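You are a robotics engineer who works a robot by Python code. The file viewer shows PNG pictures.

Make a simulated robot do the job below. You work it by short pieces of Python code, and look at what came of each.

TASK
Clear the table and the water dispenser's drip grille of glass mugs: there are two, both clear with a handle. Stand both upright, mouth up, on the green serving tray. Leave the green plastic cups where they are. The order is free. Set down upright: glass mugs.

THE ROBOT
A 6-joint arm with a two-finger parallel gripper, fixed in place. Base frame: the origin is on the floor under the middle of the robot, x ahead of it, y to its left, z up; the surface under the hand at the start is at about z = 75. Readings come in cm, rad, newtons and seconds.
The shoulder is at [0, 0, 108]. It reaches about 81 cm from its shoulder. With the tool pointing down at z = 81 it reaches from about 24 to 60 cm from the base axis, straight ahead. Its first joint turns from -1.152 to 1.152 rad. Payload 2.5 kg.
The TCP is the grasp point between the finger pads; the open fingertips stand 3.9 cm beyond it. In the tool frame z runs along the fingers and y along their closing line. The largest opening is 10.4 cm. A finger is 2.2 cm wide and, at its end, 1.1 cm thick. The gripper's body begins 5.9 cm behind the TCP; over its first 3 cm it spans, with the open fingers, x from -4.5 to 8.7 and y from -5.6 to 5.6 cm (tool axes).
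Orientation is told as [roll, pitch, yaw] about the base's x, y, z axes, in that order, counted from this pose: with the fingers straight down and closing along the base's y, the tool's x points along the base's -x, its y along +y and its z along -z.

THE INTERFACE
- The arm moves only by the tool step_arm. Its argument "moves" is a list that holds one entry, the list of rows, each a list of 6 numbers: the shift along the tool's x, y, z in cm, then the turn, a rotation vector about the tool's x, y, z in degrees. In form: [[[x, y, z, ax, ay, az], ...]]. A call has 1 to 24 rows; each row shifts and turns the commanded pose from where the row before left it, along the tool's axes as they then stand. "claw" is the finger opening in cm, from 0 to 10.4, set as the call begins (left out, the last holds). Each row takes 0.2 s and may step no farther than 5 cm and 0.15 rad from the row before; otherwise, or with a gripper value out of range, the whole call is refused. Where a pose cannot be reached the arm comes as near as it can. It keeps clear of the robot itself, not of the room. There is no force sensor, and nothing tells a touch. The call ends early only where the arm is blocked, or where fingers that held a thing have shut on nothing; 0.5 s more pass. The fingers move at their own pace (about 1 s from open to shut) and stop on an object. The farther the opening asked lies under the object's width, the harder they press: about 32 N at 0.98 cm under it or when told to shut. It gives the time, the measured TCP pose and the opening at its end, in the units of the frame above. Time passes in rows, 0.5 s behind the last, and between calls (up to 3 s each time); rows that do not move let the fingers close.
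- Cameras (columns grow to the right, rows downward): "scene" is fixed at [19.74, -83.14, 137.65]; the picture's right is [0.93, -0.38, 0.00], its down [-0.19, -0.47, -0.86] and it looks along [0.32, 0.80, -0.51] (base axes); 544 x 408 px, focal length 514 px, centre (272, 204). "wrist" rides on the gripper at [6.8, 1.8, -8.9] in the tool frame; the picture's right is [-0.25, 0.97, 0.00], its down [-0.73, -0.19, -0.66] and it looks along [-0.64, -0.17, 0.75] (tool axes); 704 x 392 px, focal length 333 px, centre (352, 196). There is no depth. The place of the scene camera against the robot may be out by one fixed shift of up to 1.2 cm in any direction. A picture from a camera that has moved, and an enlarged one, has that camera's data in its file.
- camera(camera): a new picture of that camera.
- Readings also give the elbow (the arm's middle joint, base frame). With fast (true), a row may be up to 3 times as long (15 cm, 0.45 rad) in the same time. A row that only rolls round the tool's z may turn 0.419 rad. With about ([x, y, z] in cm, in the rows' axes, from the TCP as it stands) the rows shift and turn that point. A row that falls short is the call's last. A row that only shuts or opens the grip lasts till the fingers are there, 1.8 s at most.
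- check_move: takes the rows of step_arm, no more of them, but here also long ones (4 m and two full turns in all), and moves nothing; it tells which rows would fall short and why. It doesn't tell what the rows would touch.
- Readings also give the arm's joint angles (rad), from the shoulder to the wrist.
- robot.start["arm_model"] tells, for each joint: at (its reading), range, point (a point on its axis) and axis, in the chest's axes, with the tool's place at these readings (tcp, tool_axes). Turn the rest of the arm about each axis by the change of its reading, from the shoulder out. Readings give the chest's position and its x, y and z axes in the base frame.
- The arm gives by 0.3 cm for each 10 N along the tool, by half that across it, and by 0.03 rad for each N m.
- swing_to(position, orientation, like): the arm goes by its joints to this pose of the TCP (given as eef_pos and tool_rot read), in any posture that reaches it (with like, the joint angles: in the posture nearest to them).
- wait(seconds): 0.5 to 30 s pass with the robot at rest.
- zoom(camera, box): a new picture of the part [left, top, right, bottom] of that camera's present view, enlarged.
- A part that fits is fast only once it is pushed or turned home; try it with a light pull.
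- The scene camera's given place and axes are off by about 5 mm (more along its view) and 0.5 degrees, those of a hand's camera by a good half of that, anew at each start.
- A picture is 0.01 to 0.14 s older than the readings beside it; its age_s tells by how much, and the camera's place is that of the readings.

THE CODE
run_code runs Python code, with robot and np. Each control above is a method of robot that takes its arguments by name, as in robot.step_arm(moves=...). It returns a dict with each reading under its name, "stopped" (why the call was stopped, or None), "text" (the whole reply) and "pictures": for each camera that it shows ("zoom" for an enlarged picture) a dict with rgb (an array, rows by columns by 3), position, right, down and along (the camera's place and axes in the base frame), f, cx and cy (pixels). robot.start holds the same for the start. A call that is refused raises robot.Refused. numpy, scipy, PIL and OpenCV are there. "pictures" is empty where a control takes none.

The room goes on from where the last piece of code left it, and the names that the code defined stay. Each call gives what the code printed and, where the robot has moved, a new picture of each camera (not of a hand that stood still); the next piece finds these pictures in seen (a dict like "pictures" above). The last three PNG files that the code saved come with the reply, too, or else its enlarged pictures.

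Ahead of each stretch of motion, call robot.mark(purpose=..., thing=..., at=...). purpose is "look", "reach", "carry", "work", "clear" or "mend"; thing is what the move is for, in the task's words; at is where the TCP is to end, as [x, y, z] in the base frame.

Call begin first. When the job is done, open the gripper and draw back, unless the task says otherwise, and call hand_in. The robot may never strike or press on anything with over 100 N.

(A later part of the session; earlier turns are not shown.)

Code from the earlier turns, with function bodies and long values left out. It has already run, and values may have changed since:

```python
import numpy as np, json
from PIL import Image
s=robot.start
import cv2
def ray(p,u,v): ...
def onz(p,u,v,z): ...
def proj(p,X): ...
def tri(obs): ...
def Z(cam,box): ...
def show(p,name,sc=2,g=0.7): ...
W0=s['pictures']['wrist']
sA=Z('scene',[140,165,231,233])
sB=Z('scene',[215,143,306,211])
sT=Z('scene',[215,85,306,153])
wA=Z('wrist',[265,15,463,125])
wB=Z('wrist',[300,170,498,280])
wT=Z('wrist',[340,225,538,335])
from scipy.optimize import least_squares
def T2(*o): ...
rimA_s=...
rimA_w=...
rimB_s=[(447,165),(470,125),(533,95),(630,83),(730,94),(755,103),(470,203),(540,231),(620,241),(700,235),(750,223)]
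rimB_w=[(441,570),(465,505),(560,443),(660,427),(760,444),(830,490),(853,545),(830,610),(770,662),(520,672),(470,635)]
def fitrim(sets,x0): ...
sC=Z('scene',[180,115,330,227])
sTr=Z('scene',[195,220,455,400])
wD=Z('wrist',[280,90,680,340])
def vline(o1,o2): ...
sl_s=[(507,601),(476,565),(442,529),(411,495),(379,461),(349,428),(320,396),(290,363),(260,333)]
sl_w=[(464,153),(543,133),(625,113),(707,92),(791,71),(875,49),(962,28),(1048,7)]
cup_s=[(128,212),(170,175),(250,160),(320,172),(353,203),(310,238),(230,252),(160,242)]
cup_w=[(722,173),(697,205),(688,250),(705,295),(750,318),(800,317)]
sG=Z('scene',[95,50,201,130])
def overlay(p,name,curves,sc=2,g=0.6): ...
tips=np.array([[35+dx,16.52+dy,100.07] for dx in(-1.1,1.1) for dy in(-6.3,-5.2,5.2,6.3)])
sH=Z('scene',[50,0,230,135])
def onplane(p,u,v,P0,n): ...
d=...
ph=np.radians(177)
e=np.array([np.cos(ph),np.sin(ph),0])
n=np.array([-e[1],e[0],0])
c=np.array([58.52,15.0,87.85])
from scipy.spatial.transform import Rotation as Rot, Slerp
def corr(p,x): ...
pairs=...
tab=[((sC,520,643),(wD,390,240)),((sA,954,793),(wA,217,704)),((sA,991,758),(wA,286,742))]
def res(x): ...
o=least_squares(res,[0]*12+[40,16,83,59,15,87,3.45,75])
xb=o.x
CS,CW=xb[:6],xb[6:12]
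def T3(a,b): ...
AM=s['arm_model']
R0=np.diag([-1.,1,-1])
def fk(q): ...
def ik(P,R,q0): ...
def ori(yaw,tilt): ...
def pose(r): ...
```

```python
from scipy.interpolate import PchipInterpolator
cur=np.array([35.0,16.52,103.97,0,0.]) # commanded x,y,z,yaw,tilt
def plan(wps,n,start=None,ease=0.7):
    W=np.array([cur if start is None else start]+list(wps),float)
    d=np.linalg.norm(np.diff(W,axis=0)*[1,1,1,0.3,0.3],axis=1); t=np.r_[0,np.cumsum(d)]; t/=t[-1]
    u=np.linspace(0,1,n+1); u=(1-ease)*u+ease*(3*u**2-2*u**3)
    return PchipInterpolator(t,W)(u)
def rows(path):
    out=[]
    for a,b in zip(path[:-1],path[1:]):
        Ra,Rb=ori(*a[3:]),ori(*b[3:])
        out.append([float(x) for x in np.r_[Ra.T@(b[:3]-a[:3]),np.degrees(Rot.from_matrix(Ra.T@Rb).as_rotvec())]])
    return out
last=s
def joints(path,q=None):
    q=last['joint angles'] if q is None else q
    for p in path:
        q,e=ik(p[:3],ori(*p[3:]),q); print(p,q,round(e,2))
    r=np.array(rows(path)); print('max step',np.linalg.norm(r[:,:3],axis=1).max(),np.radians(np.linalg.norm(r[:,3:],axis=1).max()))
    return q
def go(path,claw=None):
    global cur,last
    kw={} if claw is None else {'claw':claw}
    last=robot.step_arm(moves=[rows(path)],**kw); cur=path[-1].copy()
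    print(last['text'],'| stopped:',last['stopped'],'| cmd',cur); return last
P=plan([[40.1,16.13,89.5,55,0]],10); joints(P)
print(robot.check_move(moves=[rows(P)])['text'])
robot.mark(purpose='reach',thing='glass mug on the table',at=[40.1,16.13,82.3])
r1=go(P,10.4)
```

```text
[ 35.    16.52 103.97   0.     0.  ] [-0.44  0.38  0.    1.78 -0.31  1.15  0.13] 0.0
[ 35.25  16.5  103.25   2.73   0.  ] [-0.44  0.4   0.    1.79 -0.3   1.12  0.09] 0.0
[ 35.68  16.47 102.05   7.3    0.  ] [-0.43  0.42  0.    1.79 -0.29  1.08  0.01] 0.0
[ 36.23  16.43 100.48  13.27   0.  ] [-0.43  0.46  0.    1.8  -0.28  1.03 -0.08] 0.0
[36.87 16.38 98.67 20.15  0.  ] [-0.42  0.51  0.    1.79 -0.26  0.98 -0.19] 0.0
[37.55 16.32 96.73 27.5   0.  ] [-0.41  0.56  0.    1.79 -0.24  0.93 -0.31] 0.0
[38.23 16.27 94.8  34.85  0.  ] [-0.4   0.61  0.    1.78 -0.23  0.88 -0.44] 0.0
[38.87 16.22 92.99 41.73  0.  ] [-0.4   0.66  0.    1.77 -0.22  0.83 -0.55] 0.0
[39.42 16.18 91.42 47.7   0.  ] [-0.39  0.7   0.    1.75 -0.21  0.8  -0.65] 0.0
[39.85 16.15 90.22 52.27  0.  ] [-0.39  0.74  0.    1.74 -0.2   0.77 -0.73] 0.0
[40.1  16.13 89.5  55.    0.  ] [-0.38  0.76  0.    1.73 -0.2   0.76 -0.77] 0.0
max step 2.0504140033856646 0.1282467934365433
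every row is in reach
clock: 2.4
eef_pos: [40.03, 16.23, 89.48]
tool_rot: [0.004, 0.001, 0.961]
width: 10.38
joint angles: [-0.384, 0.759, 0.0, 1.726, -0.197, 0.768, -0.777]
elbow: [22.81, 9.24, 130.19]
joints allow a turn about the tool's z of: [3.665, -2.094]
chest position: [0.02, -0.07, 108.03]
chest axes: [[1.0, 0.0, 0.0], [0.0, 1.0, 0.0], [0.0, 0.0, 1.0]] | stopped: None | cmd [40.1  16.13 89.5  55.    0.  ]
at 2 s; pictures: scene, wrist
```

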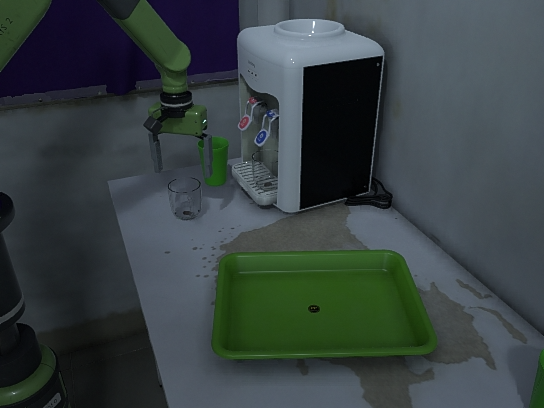

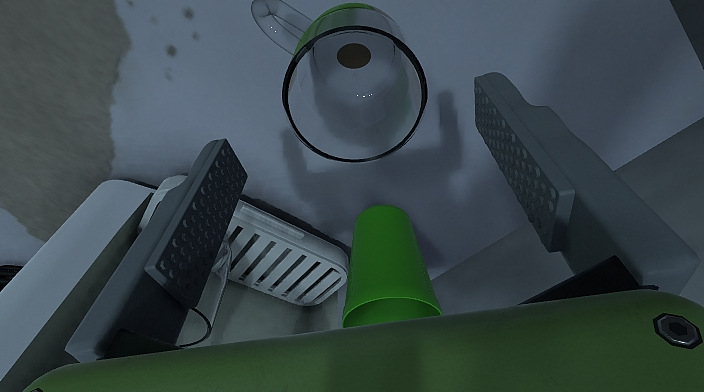

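```python
W1=seen['wrist']
def circ(c,r,n=48): a=np.linspace(0,2*np.pi,n,endpoint=False); return np.array(c)+r*np.c_[np.cos(a),np.sin(a),0*a]
w1A=Z('wrist',[150,0,460,172]); overlay(corr(w1A,CW*0),'w1A.png',[circ(xb[12:15],xb[18]),np.array([[44.88,6.56,75.1],[45.87,7.47,75.07],[40.09,16.13,75.36]])])
w1B=Z('wrist',[80,165,420,355]); overlay(w1B,'w1B.png',[circ(xb[15:18],xb[18]),np.array([[54.79,16.38,77.85],[54.29,22.29,77.99],[55.7,17.33,79.03],[55.29,23.5,79.07]])])
print({a:b for a,b in W1.items() if a!='rgb'})
```

```text
{'position': array([34.67, 11.59, 98.31]), 'right': array([-0.65,  0.76,  0.  ]), 'down': array([0.58, 0.49, 0.65]), 'along': array([ 0.5 ,  0.42, -0.76]), 'f': 333.1, 'cx': 352.0, 'cy': 196.0, 'age_s': 0.04}
at 2 s; pictures: w1A.png, w1B.png
```

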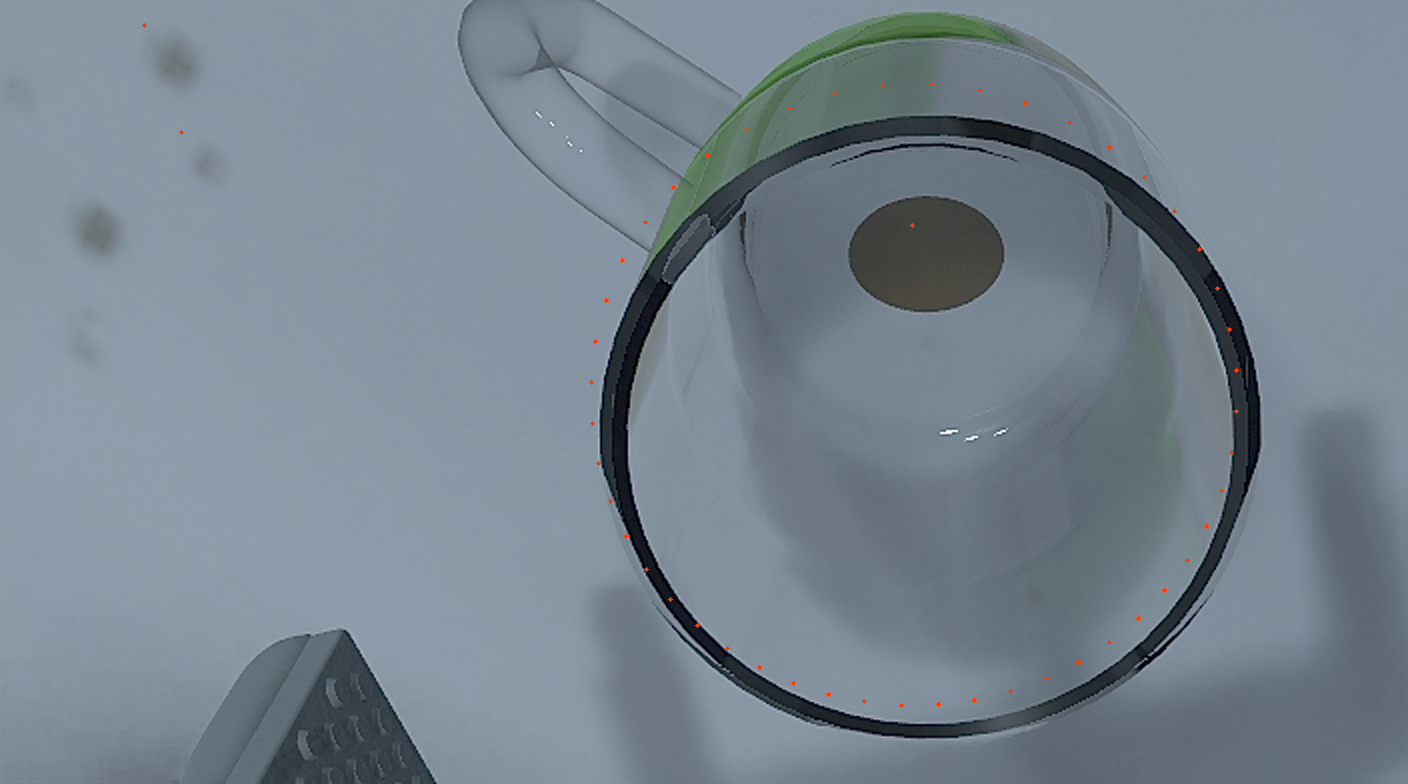

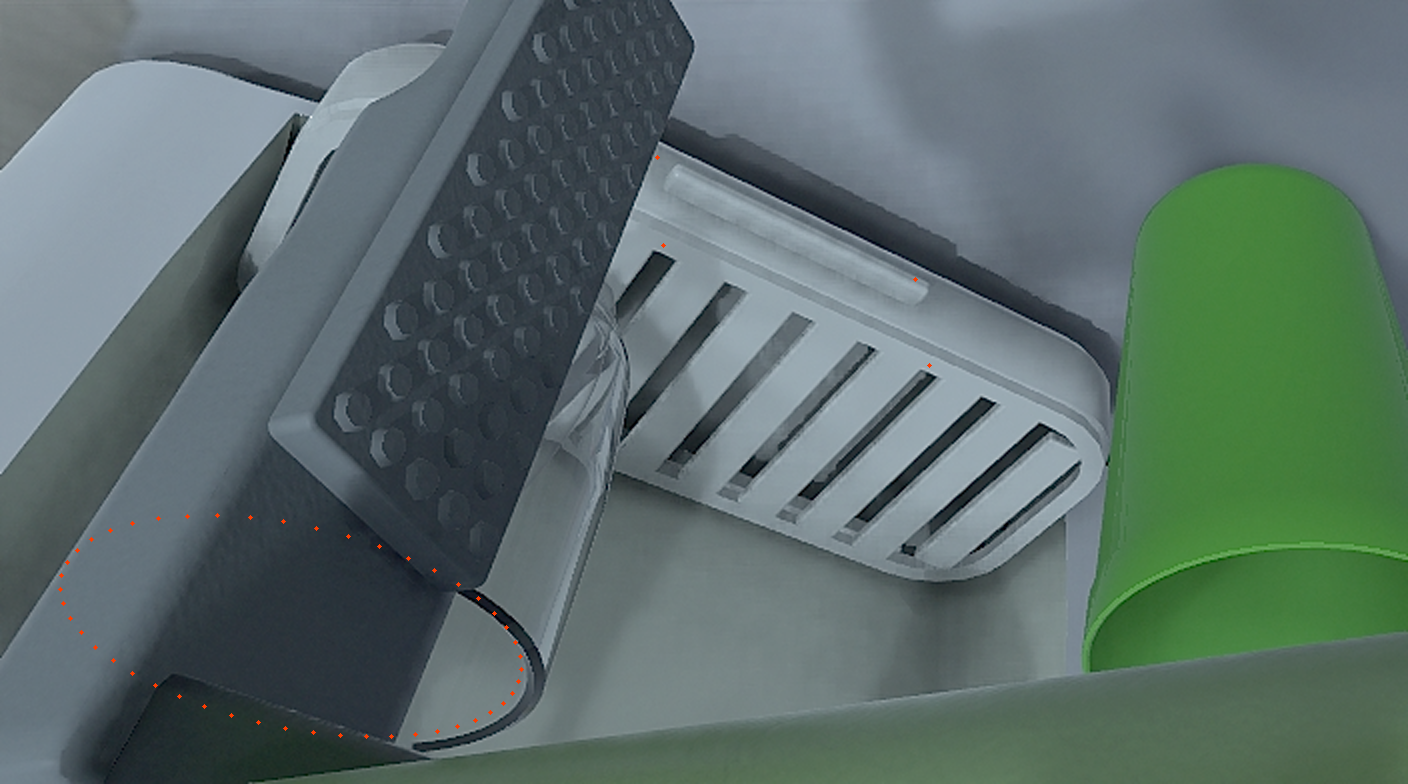

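```python
w1F=Z('wrist',[190,40,530,230])
p1,R1=pose(r1)
tt=np.array([[1.1,-5.19,3.9],[-1.1,-5.19,3.9],[1.1,5.19,3.9],[-1.1,5.19,3.9]])
overlay(w1F,'w1F.png',[p1+tt@R1.T]); print(proj(w1F,p1+tt@R1.T)*2)
s1G=Z('scene',[120,100,250,197]); 
tt2=np.array([[a,b,3.9] for a in(-1.1,1.1) for b in(-6.29,-5.19,5.19,6.29)])
overlay(corr(s1G,CS),'s1G.png',[p1+tt2@R1.T])
```

```text
[[ 173.53  379.6 ]
 [ 266.25  542.26]
 [1191.8   126.41]
 [1195.3   334.42]]
at 2 s; pictures: w1F.png, s1G.png
```

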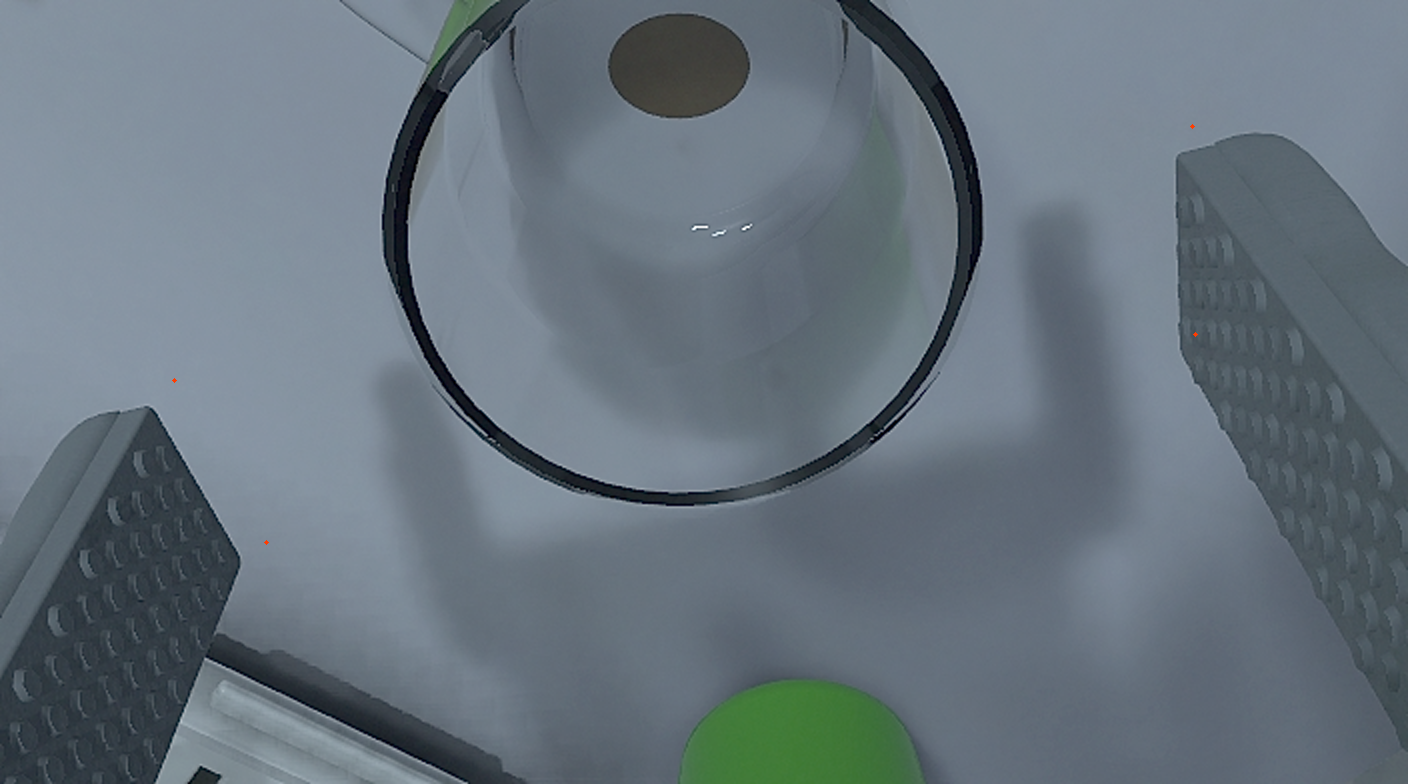

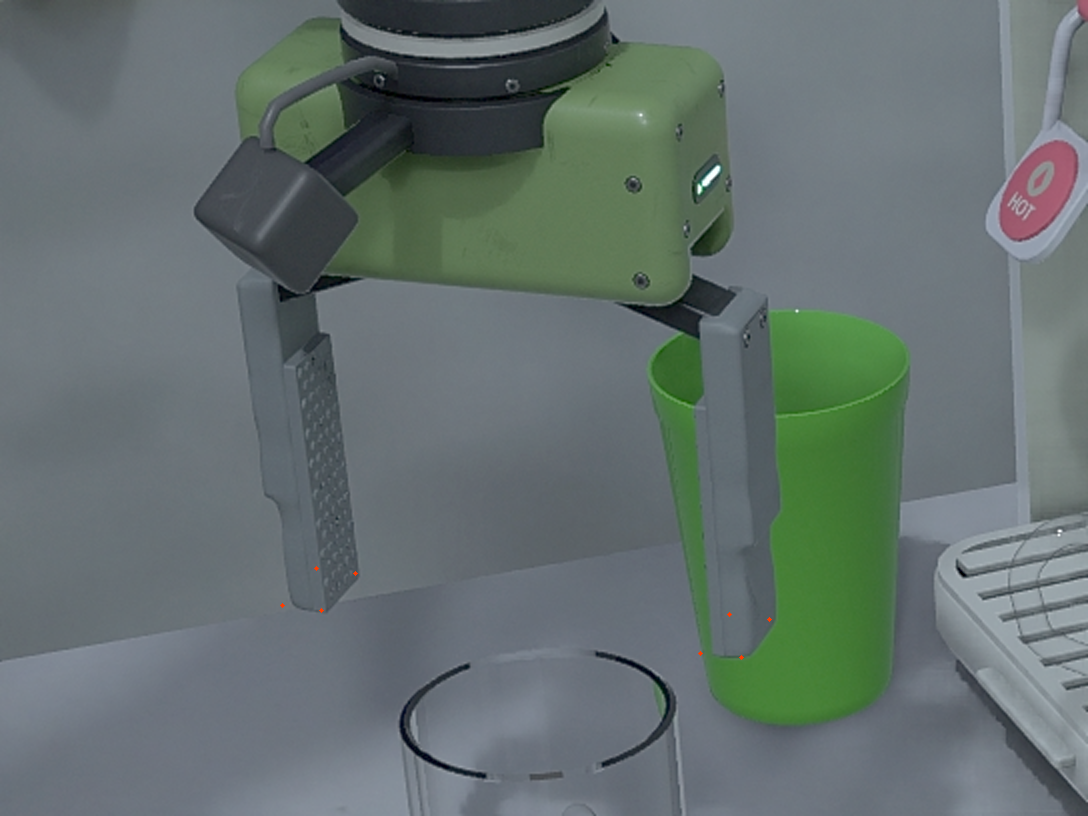

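```python
def corw(p,x):
    A=np.array([p['right'],p['down'],p['along']]).T; B=A@Rot.from_rotvec(np.radians(x[3:6])).as_matrix(); q=dict(p)
    q['position']=np.array(p['position'])+A@x[:3]; q['right'],q['down'],q['along']=B.T
    return q
def isS(p): return p['position'][1]<-80
def C(p,cs=None,cw=None): return corr(p,CS if cs is None else cs) if isS(p) else corw(p,CW if cw is None else cw)
pts={'cold':[(sT,556,608),(wT,369,392)],'hot':[(sT,350,432),(wT,1036,264)],'logo':[(sTr,498,403),(W0,261,413)],
 's0':[(sB,*sl_s[0]),(wB,*sl_w[0])],'s3':[(sB,*sl_s[3]),(wB,*sl_w[3]),(w1B,675,259)],'s7':[(sB,*sl_s[7]),(wB,*sl_w[7]),(w1B,940,376)],
 't0':[(sC,520,643),(wD,390,240)],'t1':[(sA,954,793),(wA,217,704),(w1A,97,230)],'t2':[(sA,991,758),(wA,286,742)],
 'stA':[(sA,564,575),(wA,687,290),(w1A,926,254)]}
pts['t1'][2]=(w1A,175,61); pts['t2'].append((w1A,208,164))
rimA_w1=[(930,126),(800,152),(700,228),(635,320),(614,430),(640,560),(720,662),(830,718),(930,731),(1050,711),(1145,657),(1220,550),(1247,420),(1220,290),(1140,195),(1040,141)]
rims={'A':[(sA,rimA_s),(wA,rimA_w),(w1A,rimA_w1)],'B':[(sB,rimB_s),(wB,rimB_w),(w1B,[(470,593),(515,628),(540,680),(515,722),(460,743),(420,747)])]}
known=[(sG,[35,16.52-6.3,100.07],643,747),(sG,[33.9,16.52+5.2,100.07],478,557)]
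for t,uv in zip(tt,[(149,405),(241,562),(1176,154),(1181,351)]): known.append((w1F,p1+R1@(t*[0.97,1,1]),*uv))
known+=[(s1G,p1+R1@[1.1,5.19,3.9],326,611),(s1G,p1+R1@[-1.1,5.19,3.9],359,573)]
def rerr(p,X,u,v):
    X=np.array(X); return (proj(p,X)[0]-[u/2,v/2])/p['f']*((X-p['position'])@p['along'])
EST={k:tri([(p,u/2,v/2) for p,u,v in o])[0] for k,o in pts.items()}; EST['A']=xb[12:15];EST['B']=xb[15:18]
def bundle():
    global CS,CW,RR,ZT
    names=list(pts)+list(rims)
    for k in pts:
        if k not in EST: EST[k]=tri([(p,u/2,v/2) for p,u,v in pts[k]])[0]
    def res(x):
        cs,cw=x[:6],x[6:12]; r=list(cs[:3]/0.9)+list(cs[3:]/0.4)+list(cw[:3]/0.3)+list(cw[3:]/0.3)+[(x[13]-75)/0.5]
        E=dict(zip(names,x[14:].reshape(-1,3)))
        for k,o in pts.items():
            for p,u,v in o: r+=list(rerr(C(p,cs,cw),E[k],u,v)/0.1)
            if k[0]=='t': r.append((E[k][2]-x[13])/0.05)
        for k,o in rims.items():
            for p,P in o:
                q=C(p,cs,cw)
                for u,v in P: r.append((np.hypot(*(onz(q,u/2,v/2,E[k][2])-E[k])[:2])-x[12])/0.12)
        for p,X,u,v in known: r+=list(rerr(C(p,cs,cw),X,u,v)/0.1)
        return r
    o=least_squares(res,np.r_[np.zeros(12),3.45,75,np.concatenate([EST[k] for k in names])]); x=o.x
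    CS,CW,RR,ZT=x[:6],x[6:12],x[12],x[13]; EST.update(zip(names,x[14:].reshape(-1,3)))
    print(CS,CW,RR,ZT,np.abs(o.fun).max(),np.sqrt(np.mean(o.fun**2)))
    for k in names: print(k,EST[k])
bundle()
```

```text
[ 0.98  0.32 -0.82 -0.17  0.36 -0.04] [ 0.1  -0.1   0.01  0.62  0.21  0.01] 3.475201422595683 74.89254029110529 2.05136995006069 0.3537532716879666
cold [57.81 15.07 91.78]
hot [57.19 24.67 91.8 ]
logo [ 52.75 -22.82  75.05]
s0 [55.84 13.08 78.76]
s3 [55.55 17.69 78.77]
s7 [55.14 23.88 78.78]
t0 [55.16 15.39 74.89]
t1 [44.73  6.97 74.9 ]
t2 [45.71  7.87 74.89]
stA [39.93 16.48 75.23]
A [39.93 16.46 82.51]
B [59.28 15.23 86.46]
at 2 s; pictures: none, as the robot has not moved
```

```python
robot.mark(purpose='reach',thing='glass mug on the table',at=[39.97,16.42,83.0])
go(plan([[39.97,16.42,83.0,55,0]],5))
r2=go(np.array([cur,cur]),6.3)
```

```text
clock: 4.0
eef_pos: [40.0, 16.49, 83.0]
tool_rot: [0.002, 0.002, 0.958]
width: 10.38
joint angles: [-0.389, 0.913, 0.0, 1.721, -0.15, 0.593, -0.721]
elbow: [25.84, 10.54, 126.12]
joints allow a turn about the tool's z of: [3.665, -2.269]
chest position: [0.02, -0.07, 108.03]
chest axes: [[1.0, 0.0, 0.0], [0.0, 1.0, 0.0], [0.0, 0.0, 1.0]] | stopped: None | cmd [39.97 16.42 83.   55.    0.  ]
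clock: 4.9
eef_pos: [40.0, 16.48, 83.01]
tool_rot: [0.002, 0.002, 0.958]
width: 7.21
joint angles: [-0.389, 0.911, 0.0, 1.721, -0.15, 0.593, -0.721]
elbow: [25.84, 10.54, 126.12]
joints allow a turn about the tool's z of: [3.665, -2.269]
chest position: [0.02, -0.07, 108.03]
chest axes: [[1.0, 0.0, 0.0], [0.0, 1.0, 0.0], [0.0, 0.0, 1.0]] | stopped: None | cmd [39.97 16.42 83.   55.    0.  ]
at 5 s; pictures: scene, wrist
```

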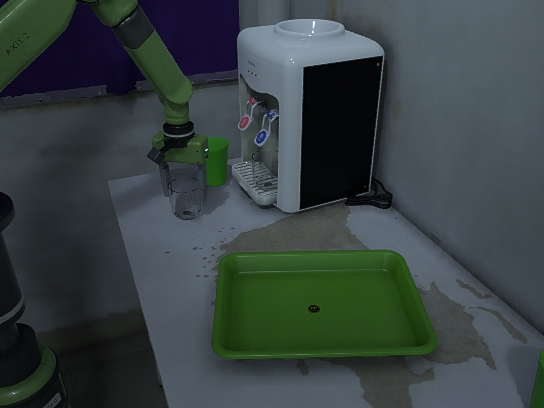

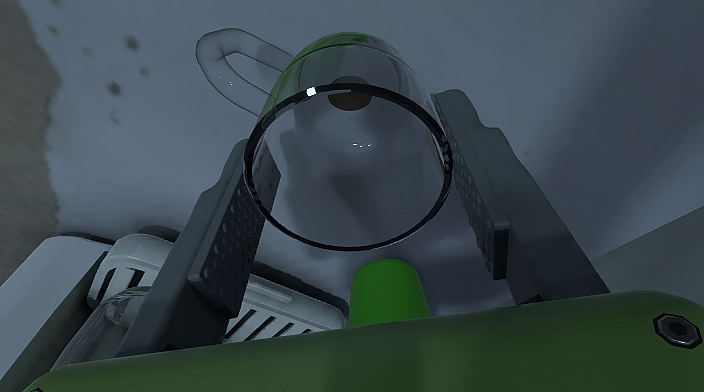

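```python
W2=seen['wrist']; p2,R2=pose(r2)
def tipsat(r):
    p,R=pose(r); w=r['width']/2
    return p+np.array([[a,b,3.9] for a in(-1.07,1.07) for b in(-w,w)])@R.T
overlay(C(W2),'w2.png',[tipsat(r2),circ(EST['A'],RR)])
s2=Z('scene',[130,140,245,226]); overlay(C(s2),'s2.png',[tipsat(r2),circ(EST['A'],RR)])
for z in (77.8,78.2):
    print(z,[onz(C(sTr),u/2,v/2,z)[:2] for u,v in [(100,170),(865,152),(1035,595),(60,615)]])
F=np.array([onz(C(sTr),uv[0]/2,uv[1]/2,75.1) for uv in [(160,265),(820,250),(935,565),(135,585)]]);print(F)
TC=np.array([52.9,-22.8]); U=np.array([np.cos(np.radians(-20.3)),np.sin(np.radians(-20.3))]); V=np.array([-U[1],U[0]])
print(TC-6*U-3*V, TC+5*U+3*V)
P=plan([[40.3,15.2,89.5,53,0],[43.5,-3,92,20,0],[46.1,-21.8,89.5,-12,0],[46.2,-23.5,84.8,-15,0]],18); joints(P)
print(robot.check_move(moves=[rows(P)])['text'])
```

```text
77.8 [array([41.22, -4.43]), array([ 74.61, -16.73]), array([ 64.66, -41.83]), array([ 32.07, -29.42])]
78.2 [array([41.08, -4.96]), array([ 74.24, -17.17]), array([ 64.36, -42.11]), array([ 31.99, -29.78])]
[[ 42.54  -8.84  75.1 ]
 [ 70.78 -19.34  75.1 ]
 [ 64.11 -37.28  75.1 ]
 [ 35.62 -26.64  75.1 ]]
[ 46.23 -23.53] [ 58.63 -21.72]
[39.97 16.42 83.   55.    0.  ] [-0.39  0.91  0.    1.73 -0.15  0.59 -0.72] 0.0
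[40.01 16.34 84.52 54.9   0.  ] [-0.39  0.87  0.    1.73 -0.16  0.62 -0.73] 0.0
[40.09 16.06 86.79 54.45  0.  ] [-0.38  0.82  0.    1.74 -0.18  0.68 -0.74] 0.0
[40.23 15.5  89.   53.5   0.  ] [-0.37  0.77  0.    1.74 -0.19  0.74 -0.76] 0.0
[40.45 14.56 89.91 51.89  0.  ] [-0.35  0.74  0.    1.74 -0.2   0.76 -0.76] 0.0
[40.84 12.59 90.57 48.34  0.  ] [-0.3   0.72  0.    1.75 -0.2   0.78 -0.75] 0.0
[41.39  9.56 91.15 42.8   0.  ] [-0.23  0.71  0.    1.76 -0.2   0.79 -0.72] 0.0
[42.06  5.73 91.59 35.77  0.  ] [-0.14  0.69  0.    1.76 -0.21  0.8  -0.7 ] 0.0
[42.77  1.54 91.88 28.13  0.  ] [-0.04  0.7   0.    1.74 -0.21  0.82 -0.67] 0.0
[43.41 -2.44 92.   20.99  0.  ] [ 0.06  0.71  0.    1.71 -0.22  0.84 -0.64] 0.0
[43.99 -6.18 91.94 14.47  0.  ] [ 0.14  0.73  0.    1.66 -0.23  0.87 -0.62] 0.0
[ 44.59 -10.2   91.72   7.63   0.  ] [ 0.22  0.77  0.    1.6  -0.24  0.91 -0.6 ] 0.0
[ 45.15 -14.05  91.35   1.14   0.  ] [ 0.3   0.81  0.    1.52 -0.25  0.95 -0.57] 0.0
[ 45.61 -17.36  90.85  -4.44   0.  ] [ 0.36  0.86  0.    1.44 -0.26  0.99 -0.55] 0.0
[ 45.92 -19.9   90.25  -8.74   0.  ] [ 0.41  0.9   0.    1.37 -0.27  1.02 -0.53] 0.0
[ 46.09 -21.59  89.61 -11.64   0.  ] [ 0.44  0.94  0.    1.32 -0.28  1.04 -0.51] 0.0
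[ 46.16 -22.59  88.25 -13.38   0.  ] [ 0.46  0.98  0.    1.29 -0.27  1.03 -0.5 ] 0.0
[ 46.19 -23.18  86.22 -14.43   0.  ] [ 0.47  1.02  0.    1.27 -0.26  0.99 -0.48] 0.0
[ 46.2 -23.5  84.8 -15.    0. ] [ 0.47  1.06  0.    1.26 -0.26  0.97 -0.47] 0.0
max step 4.259163785968072 0.13339028157982122
every row is in reach
at 5 s; pictures: scene, wrist, w2.png, s2.png
```

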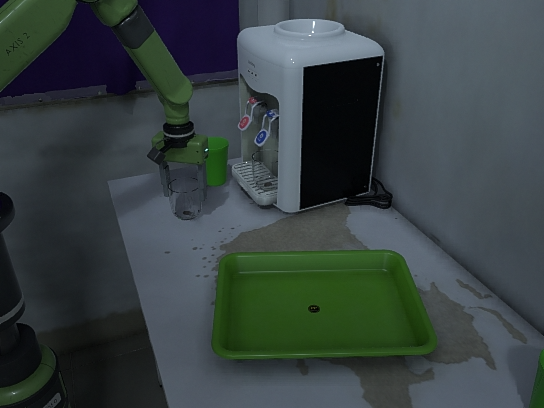

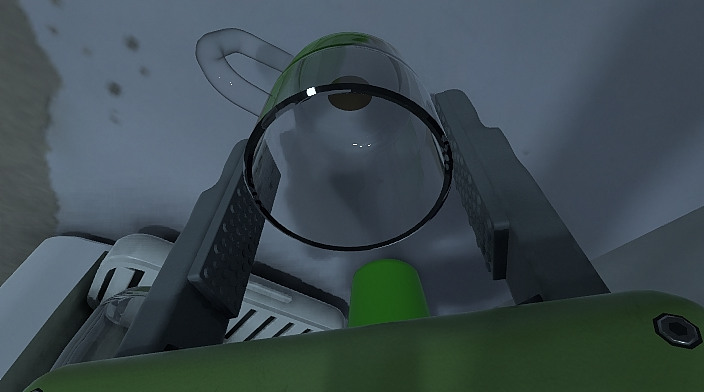

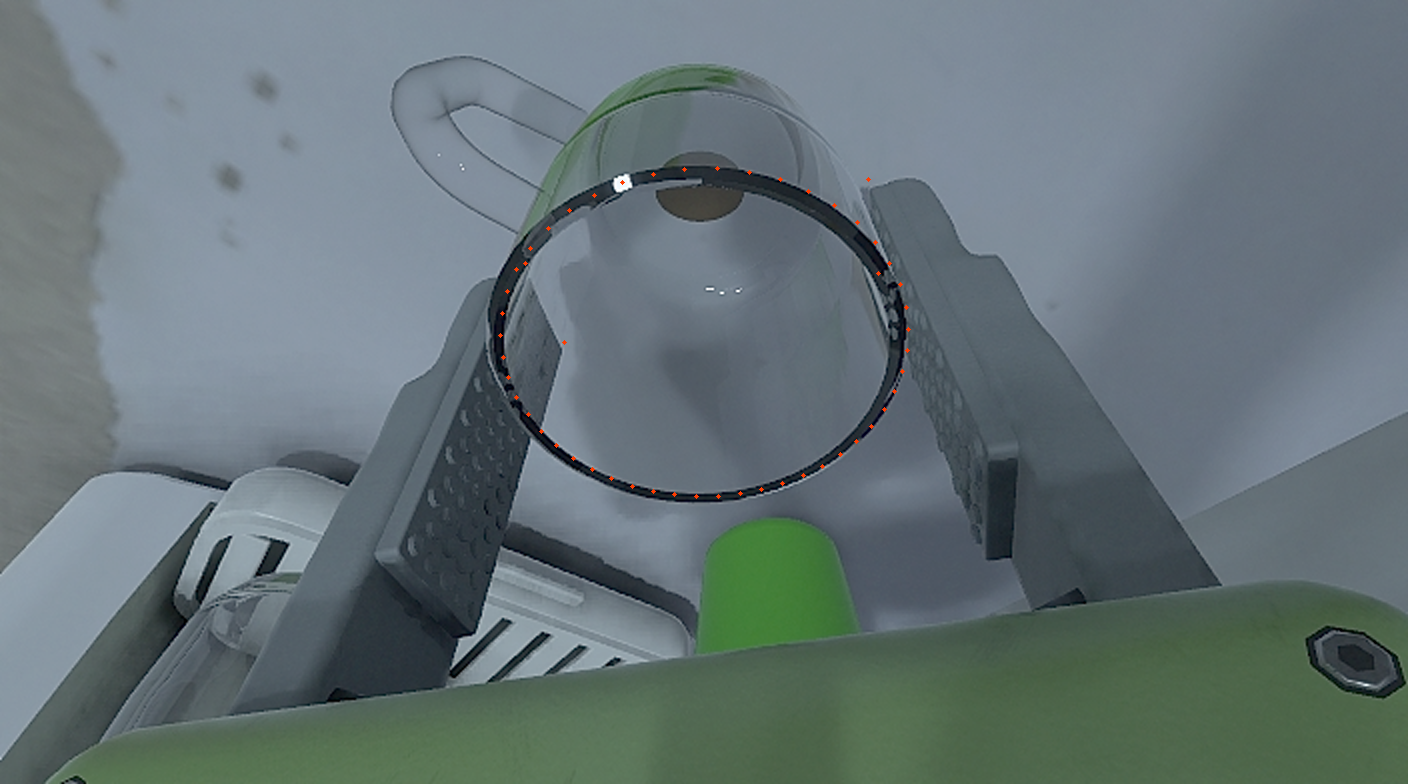

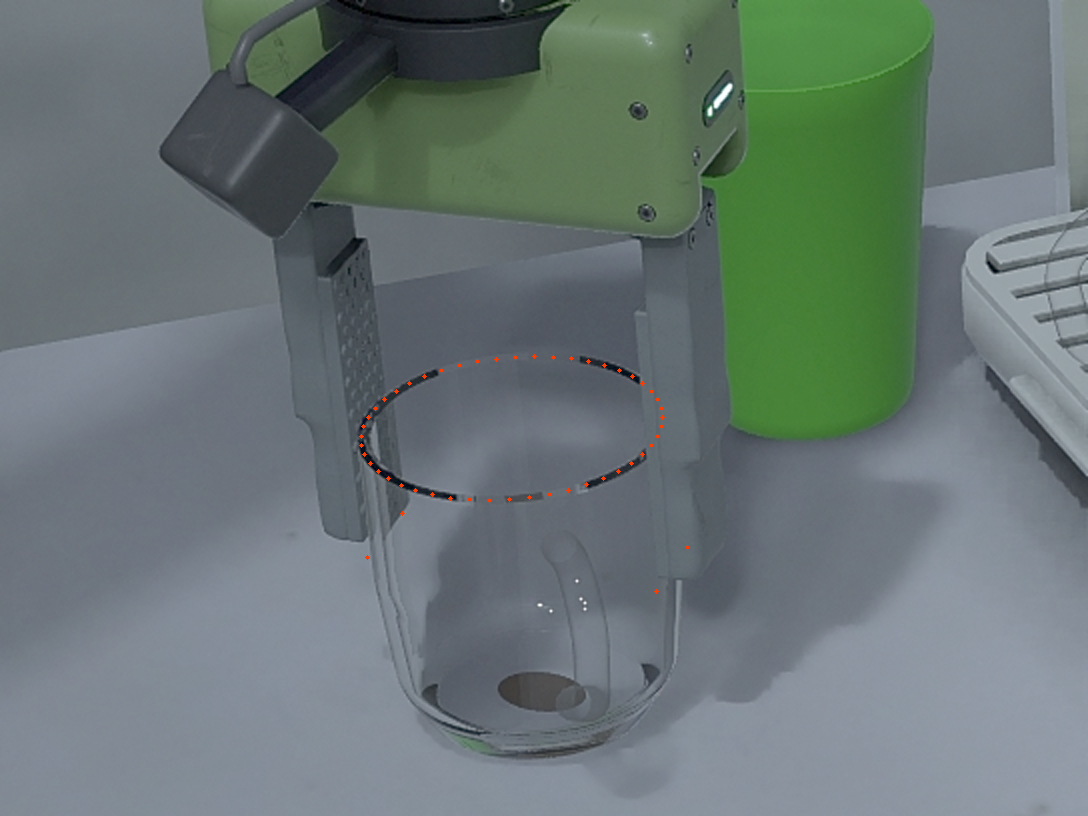

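```python
robot.mark(purpose='carry',thing='glass mug from the table, to the green serving tray',at=[46.2,-23.5,83.15])
P=plan([[40.3,15.2,89.5,53,0],[43.5,-3,92,20,0],[46.1,-21.8,89.5,-12,0],[46.2,-23.5,84.5,-15,0]],19,ease=0.85)
r3=go(P)
W3=r3['pictures']['wrist']; p3,R3=pose(r3)
relA=R2.T@(EST['A']-p2)
overlay(C(W3),'w3.png',[circ(p3+R3@relA,RR),EST['logo'][None]])
s3=Z('scene',[200,220,380,355]); overlay(C(s3),'s3.png',[circ(p3+R3@relA,RR),circ(p3+R3@relA-[0,0,7.6],2.6)])
```

```text
clock: 6.8
eef_pos: [41.94, 7.26, 91.4]
tool_rot: [0.004, -0.001, 0.672]
width: 6.33
joint angles: [-0.171, 0.7, 0.0, 1.759, -0.202, 0.796, -0.712]
elbow: [23.18, 4.3, 131.51]
joints allow a turn about the tool's z of: [3.665, -2.269]
chest position: [0.02, -0.07, 108.03]
chest axes: [[1.0, 0.0, 0.0], [0.0, 1.0, 0.0], [0.0, 0.0, 1.0]]
stopped in row 8: the held thing left the tool; the commanded pose is now the measured one | stopped: stopped in row 8: the held thing left the tool; the commanded pose is now the measured one | cmd [ 46.2 -23.5  84.5 -15.    0. ]
Traceback (most recent call last):
  File "code15", line 5, in <module>
    W3=r3['pictures']['wrist']; p3,R3=pose(r3)
       ~~~~~~~~~~~~~~^^^^^^^^^
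KeyError: 'wrist'
at 7 s; pictures: scene, wrist
```

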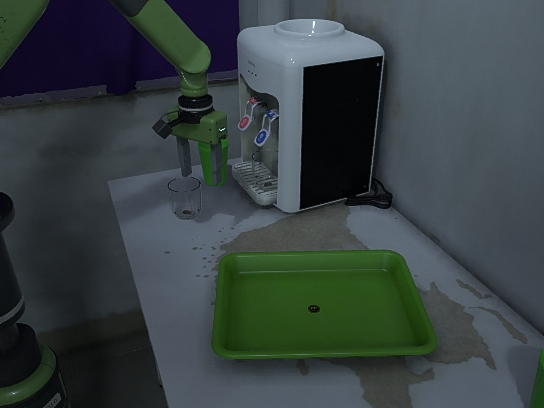

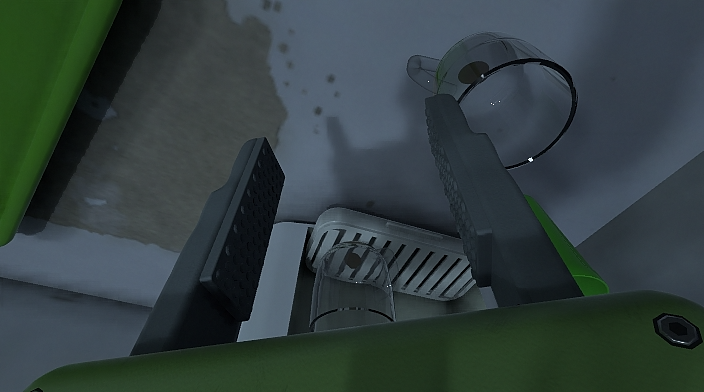

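```python
p3,R3=pose(r3); cur=np.r_[p3,np.degrees(0.672),0]
W3=seen['wrist']
s3=Z('scene',[140,165,231,233]); overlay(C(s3),'s3.png',[circ(EST['A'],RR)])
w3=Z('wrist',[340,15,640,182]); overlay(C(w3),'w3.png',[circ(EST['A'],RR),EST['stA'][None]])
w3B=Z('wrist',[240,200,480,334]); overlay(C(w3B),'w3B.png',[circ(EST['B'],RR),np.array([EST[k] for k in('s0','s3','s7','t0')])])
```

```text
at 7 s; pictures: s3.png, w3.png, w3B.png
```

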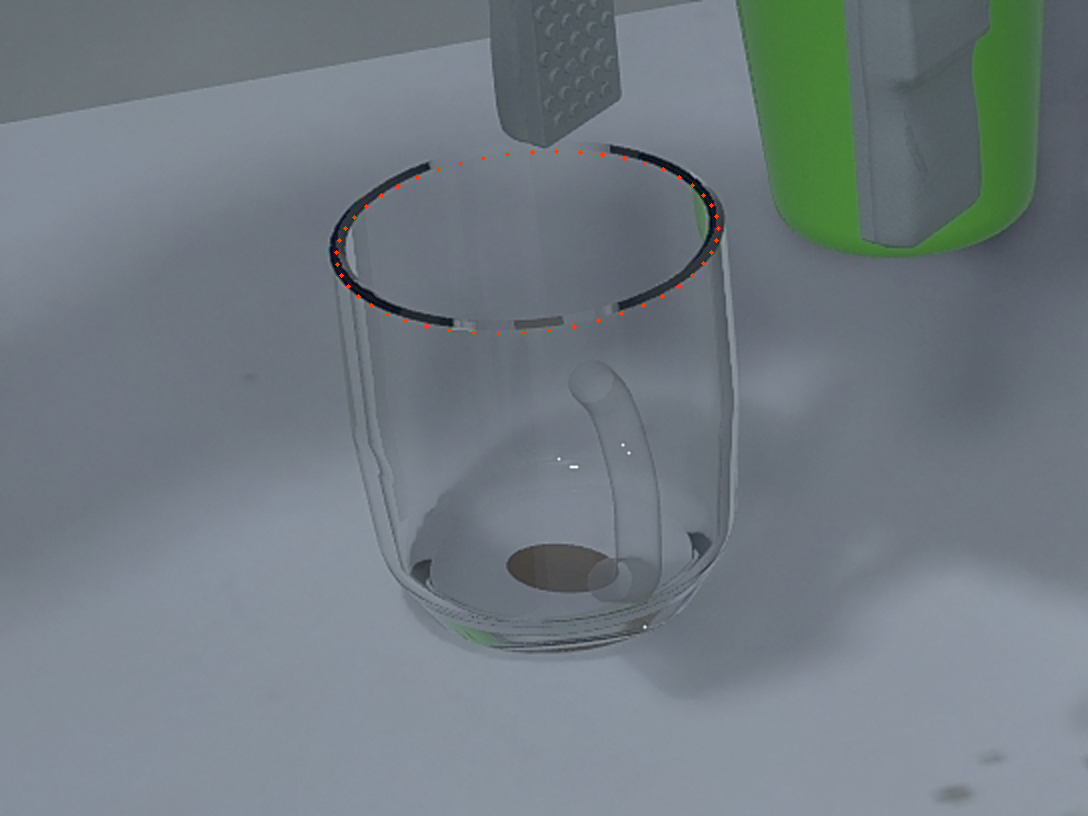

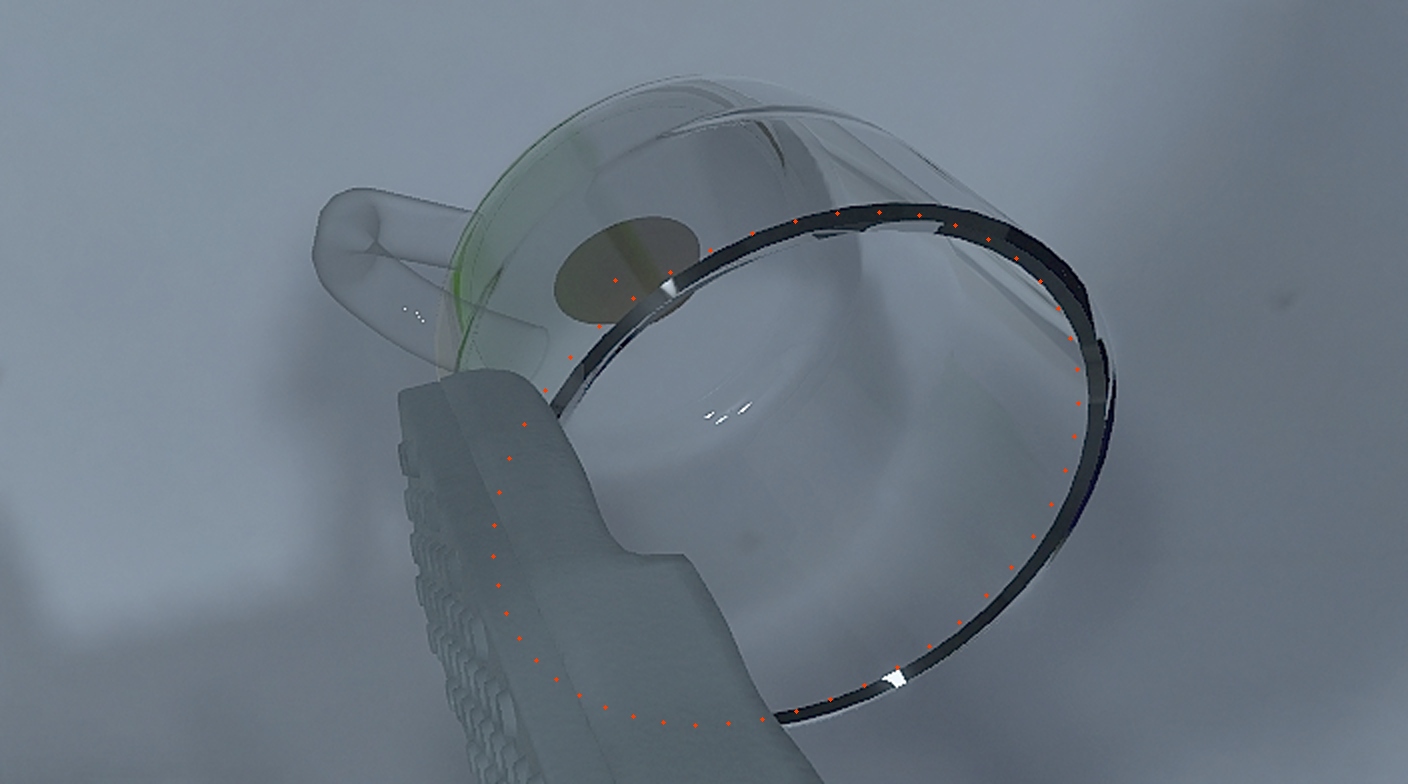

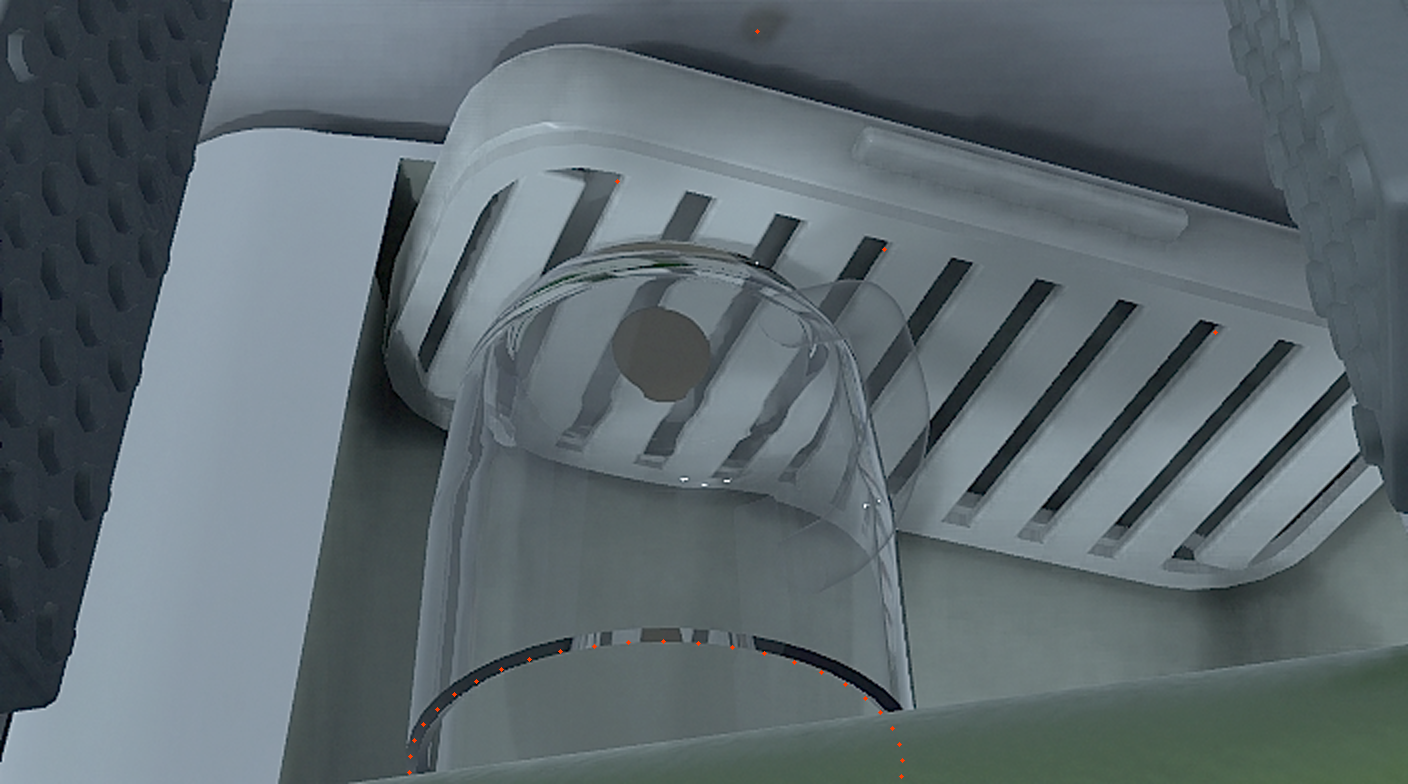

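```python
rims['A2']=[(w3,[(558,410),(600,352),(670,287),(760,238),(880,211),(980,222),(1060,275),(1098,370),(1085,480),(1030,570),(960,640),(895,679),(790,716)]),
            (s3,[(335,255),(360,204),(430,166),(610,150),(685,177),(717,222),(690,270),(618,307),(538,323),(452,322),(378,303)])]
rims['B'].append((w3B,[(414,750),(440,703),(500,665),(572,643),(660,634),(755,643),(830,666),(892,706)]))
pts['s0'].append((w3B,622,176));pts['s3'].append((w3B,891,242));pts['s7'].append((w3B,1222,325));pts['t0'].append((w3B,762,25))
bundle()
c=EST['A2']; q=C(s3); d=c-q['position']; n=np.r_[d[:2],0]/np.hypot(*d[:2]); e=np.array([n[1],-n[0],0])
for uv in [(330,250),(338,320),(348,400),(358,460),(372,520),(383,565),(724,220),(732,300),(738,380),(739,450),(735,520),(728,550)]:
    X=onplane(q,uv[0]/2,uv[1]/2,c,n)-c; print(uv,round(X@e,2),round(X[2],2))
```

```text
Traceback (most recent call last):
  File "code17", line 6, in <module>
    bundle()
    ~~~~~~^^
  File "code12", line 38, in bundle
    o=least_squares(res,np.r_[np.zeros(12),3.45,75,np.concatenate([EST[k] for k in names])]); x=o.x
                                                                   ~~~^^^
KeyError: 'A2'
at 7 s; pictures: none, as the robot has not moved
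```

```python
EST['A2']=EST['A'].copy(); bundle()
c=EST['A2']; q=C(s3); d=c-q['position']; n=np.r_[d[:2],0]/np.hypot(*d[:2]); e=np.array([n[1],-n[0],0])
for uv in [(330,250),(338,320),(348,400),(358,460),(372,520),(383,565),(724,220),(732,300),(738,380),(739,450),(735,520),(728,550)]:
    X=onplane(q,uv[0]/2,uv[1]/2,c,n)-c; print(uv,round(X@e,2),round(X[2],2))
```

```text
[ 0.77  0.4  -1.06 -0.04  0.48 -0.23] [ 0.13 -0.07  0.03  0.73  0.02  0.32] 3.474005449788039 74.90058735619749 2.427930144532719 0.3933822838431279
cold [57.74 14.94 91.76]
hot [57.15 24.52 91.81]
logo [ 52.48 -22.86  75.01]
s0 [55.73 12.99 78.76]
s3 [55.45 17.59 78.79]
s7 [55.07 23.76 78.81]
t0 [55.05 15.31 74.9 ]
t1 [44.64  6.95 74.9 ]
t2 [45.62  7.84 74.9 ]
stA [39.89 16.47 75.26]
A [39.91 16.45 82.52]
B [59.18 15.09 86.44]
A2 [39.9  16.71 82.52]
(330, 250) -3.53 0.06
(338, 320) -3.55 -1.41
(348, 400) -3.55 -3.12
(358, 460) -3.51 -4.42
(372, 520) -3.39 -5.75
(383, 565) -3.3 -6.75
(724, 220) 3.64 -0.13
(732, 300) 3.66 -1.83
(738, 380) 3.64 -3.55
(739, 450) 3.54 -5.07
(735, 520) 3.34 -6.6
(728, 550) 3.16 -7.24
at 7 s; pictures: none, as the robot has not moved
```

```python
def go(path,claw=None):
    global cur,last
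    kw={} if claw is None else {'claw':claw}
    last=robot.step_arm(moves=[rows(path)],**kw); cur=path[-1].copy()
    if last['stopped']: cur=np.r_[last['eef_pos'],np.degrees(last['tool_rot'][2]),-np.degrees(last['tool_rot'][1])]
    print({k:last[k] for k in('clock','eef_pos','tool_rot','width','joint angles','stopped')},'| cmd',cur); return last
robot.mark(purpose='mend',thing='glass mug on the table (grip anew after it slipped)',at=[39.9,16.7,81.0])
P=plan([[39.9,16.65,88.3,56,0]],7)
r4=go(P,10.4)
w4=robot.camera(camera='wrist')['pictures']['wrist']
overlay(C(w4),'w4.png',[circ(EST['A2'],RR),tipsat(r4),tipsat(r4)-[0,0,2],tipsat(r4)-[0,0,7.3]])
```

```text
{'clock': 8.6, 'eef_pos': [39.88, 16.57, 88.45], 'tool_rot': [-0.002, -0.001, 0.981], 'width': 10.3, 'joint angles': [-0.396, 0.78, 0.0, 1.737, -0.192, 0.723, -0.766], 'stopped': None} | cmd [39.9  16.65 88.3  56.    0.  ]
at 9 s; pictures: scene, wrist, w4.png
```

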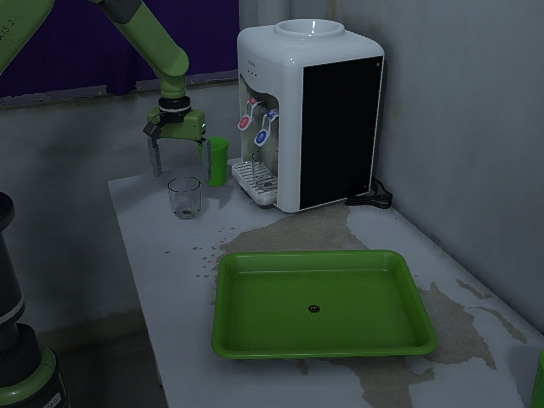

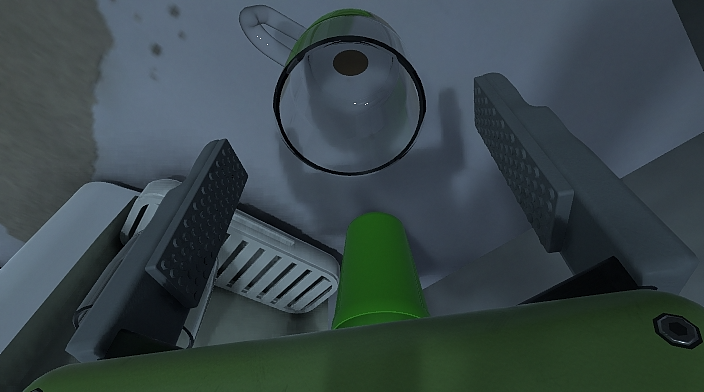

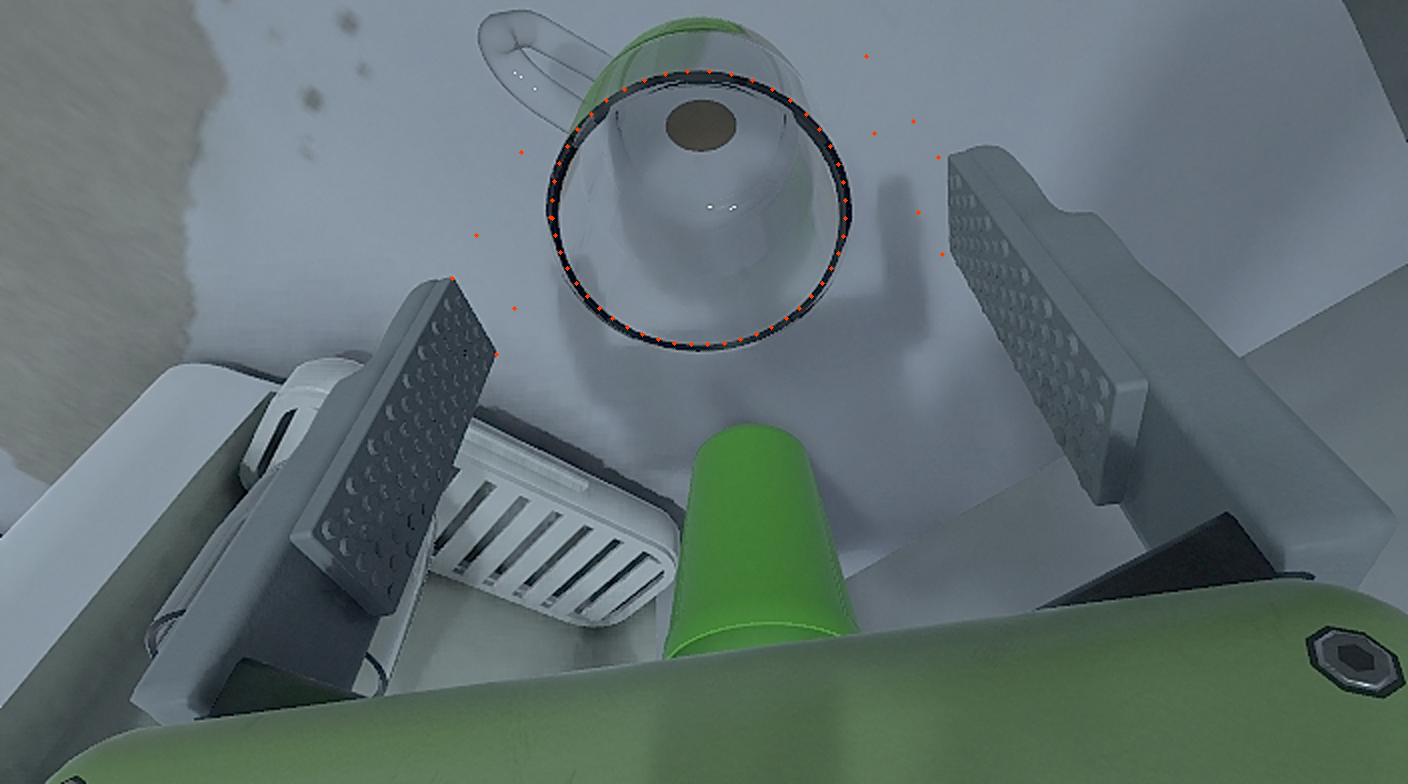

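```python
go(plan([[39.92,16.72,81.0,56,0]],5))
r5=go(np.array([cur]*5),0)
```

```text
{'clock': 10.1, 'eef_pos': [39.76, 16.72, 81.21], 'tool_rot': [-0.002, 0.001, 0.976], 'width': 10.3, 'joint angles': [-0.4, 0.953, 0.0, 1.721, -0.141, 0.539, -0.714], 'stopped': None} | cmd [39.92 16.72 81.   56.    0.  ]
{'clock': 11.7, 'eef_pos': [39.78, 16.72, 81.21], 'tool_rot': [0.005, 0.001, 0.98], 'width': 7.23, 'joint angles': [-0.396, 0.955, 0.0, 1.716, -0.131, 0.548, -0.728], 'stopped': None} | cmd [39.92 16.72 81.   56.    0.  ]
at 12 s; pictures: scene, wrist
```

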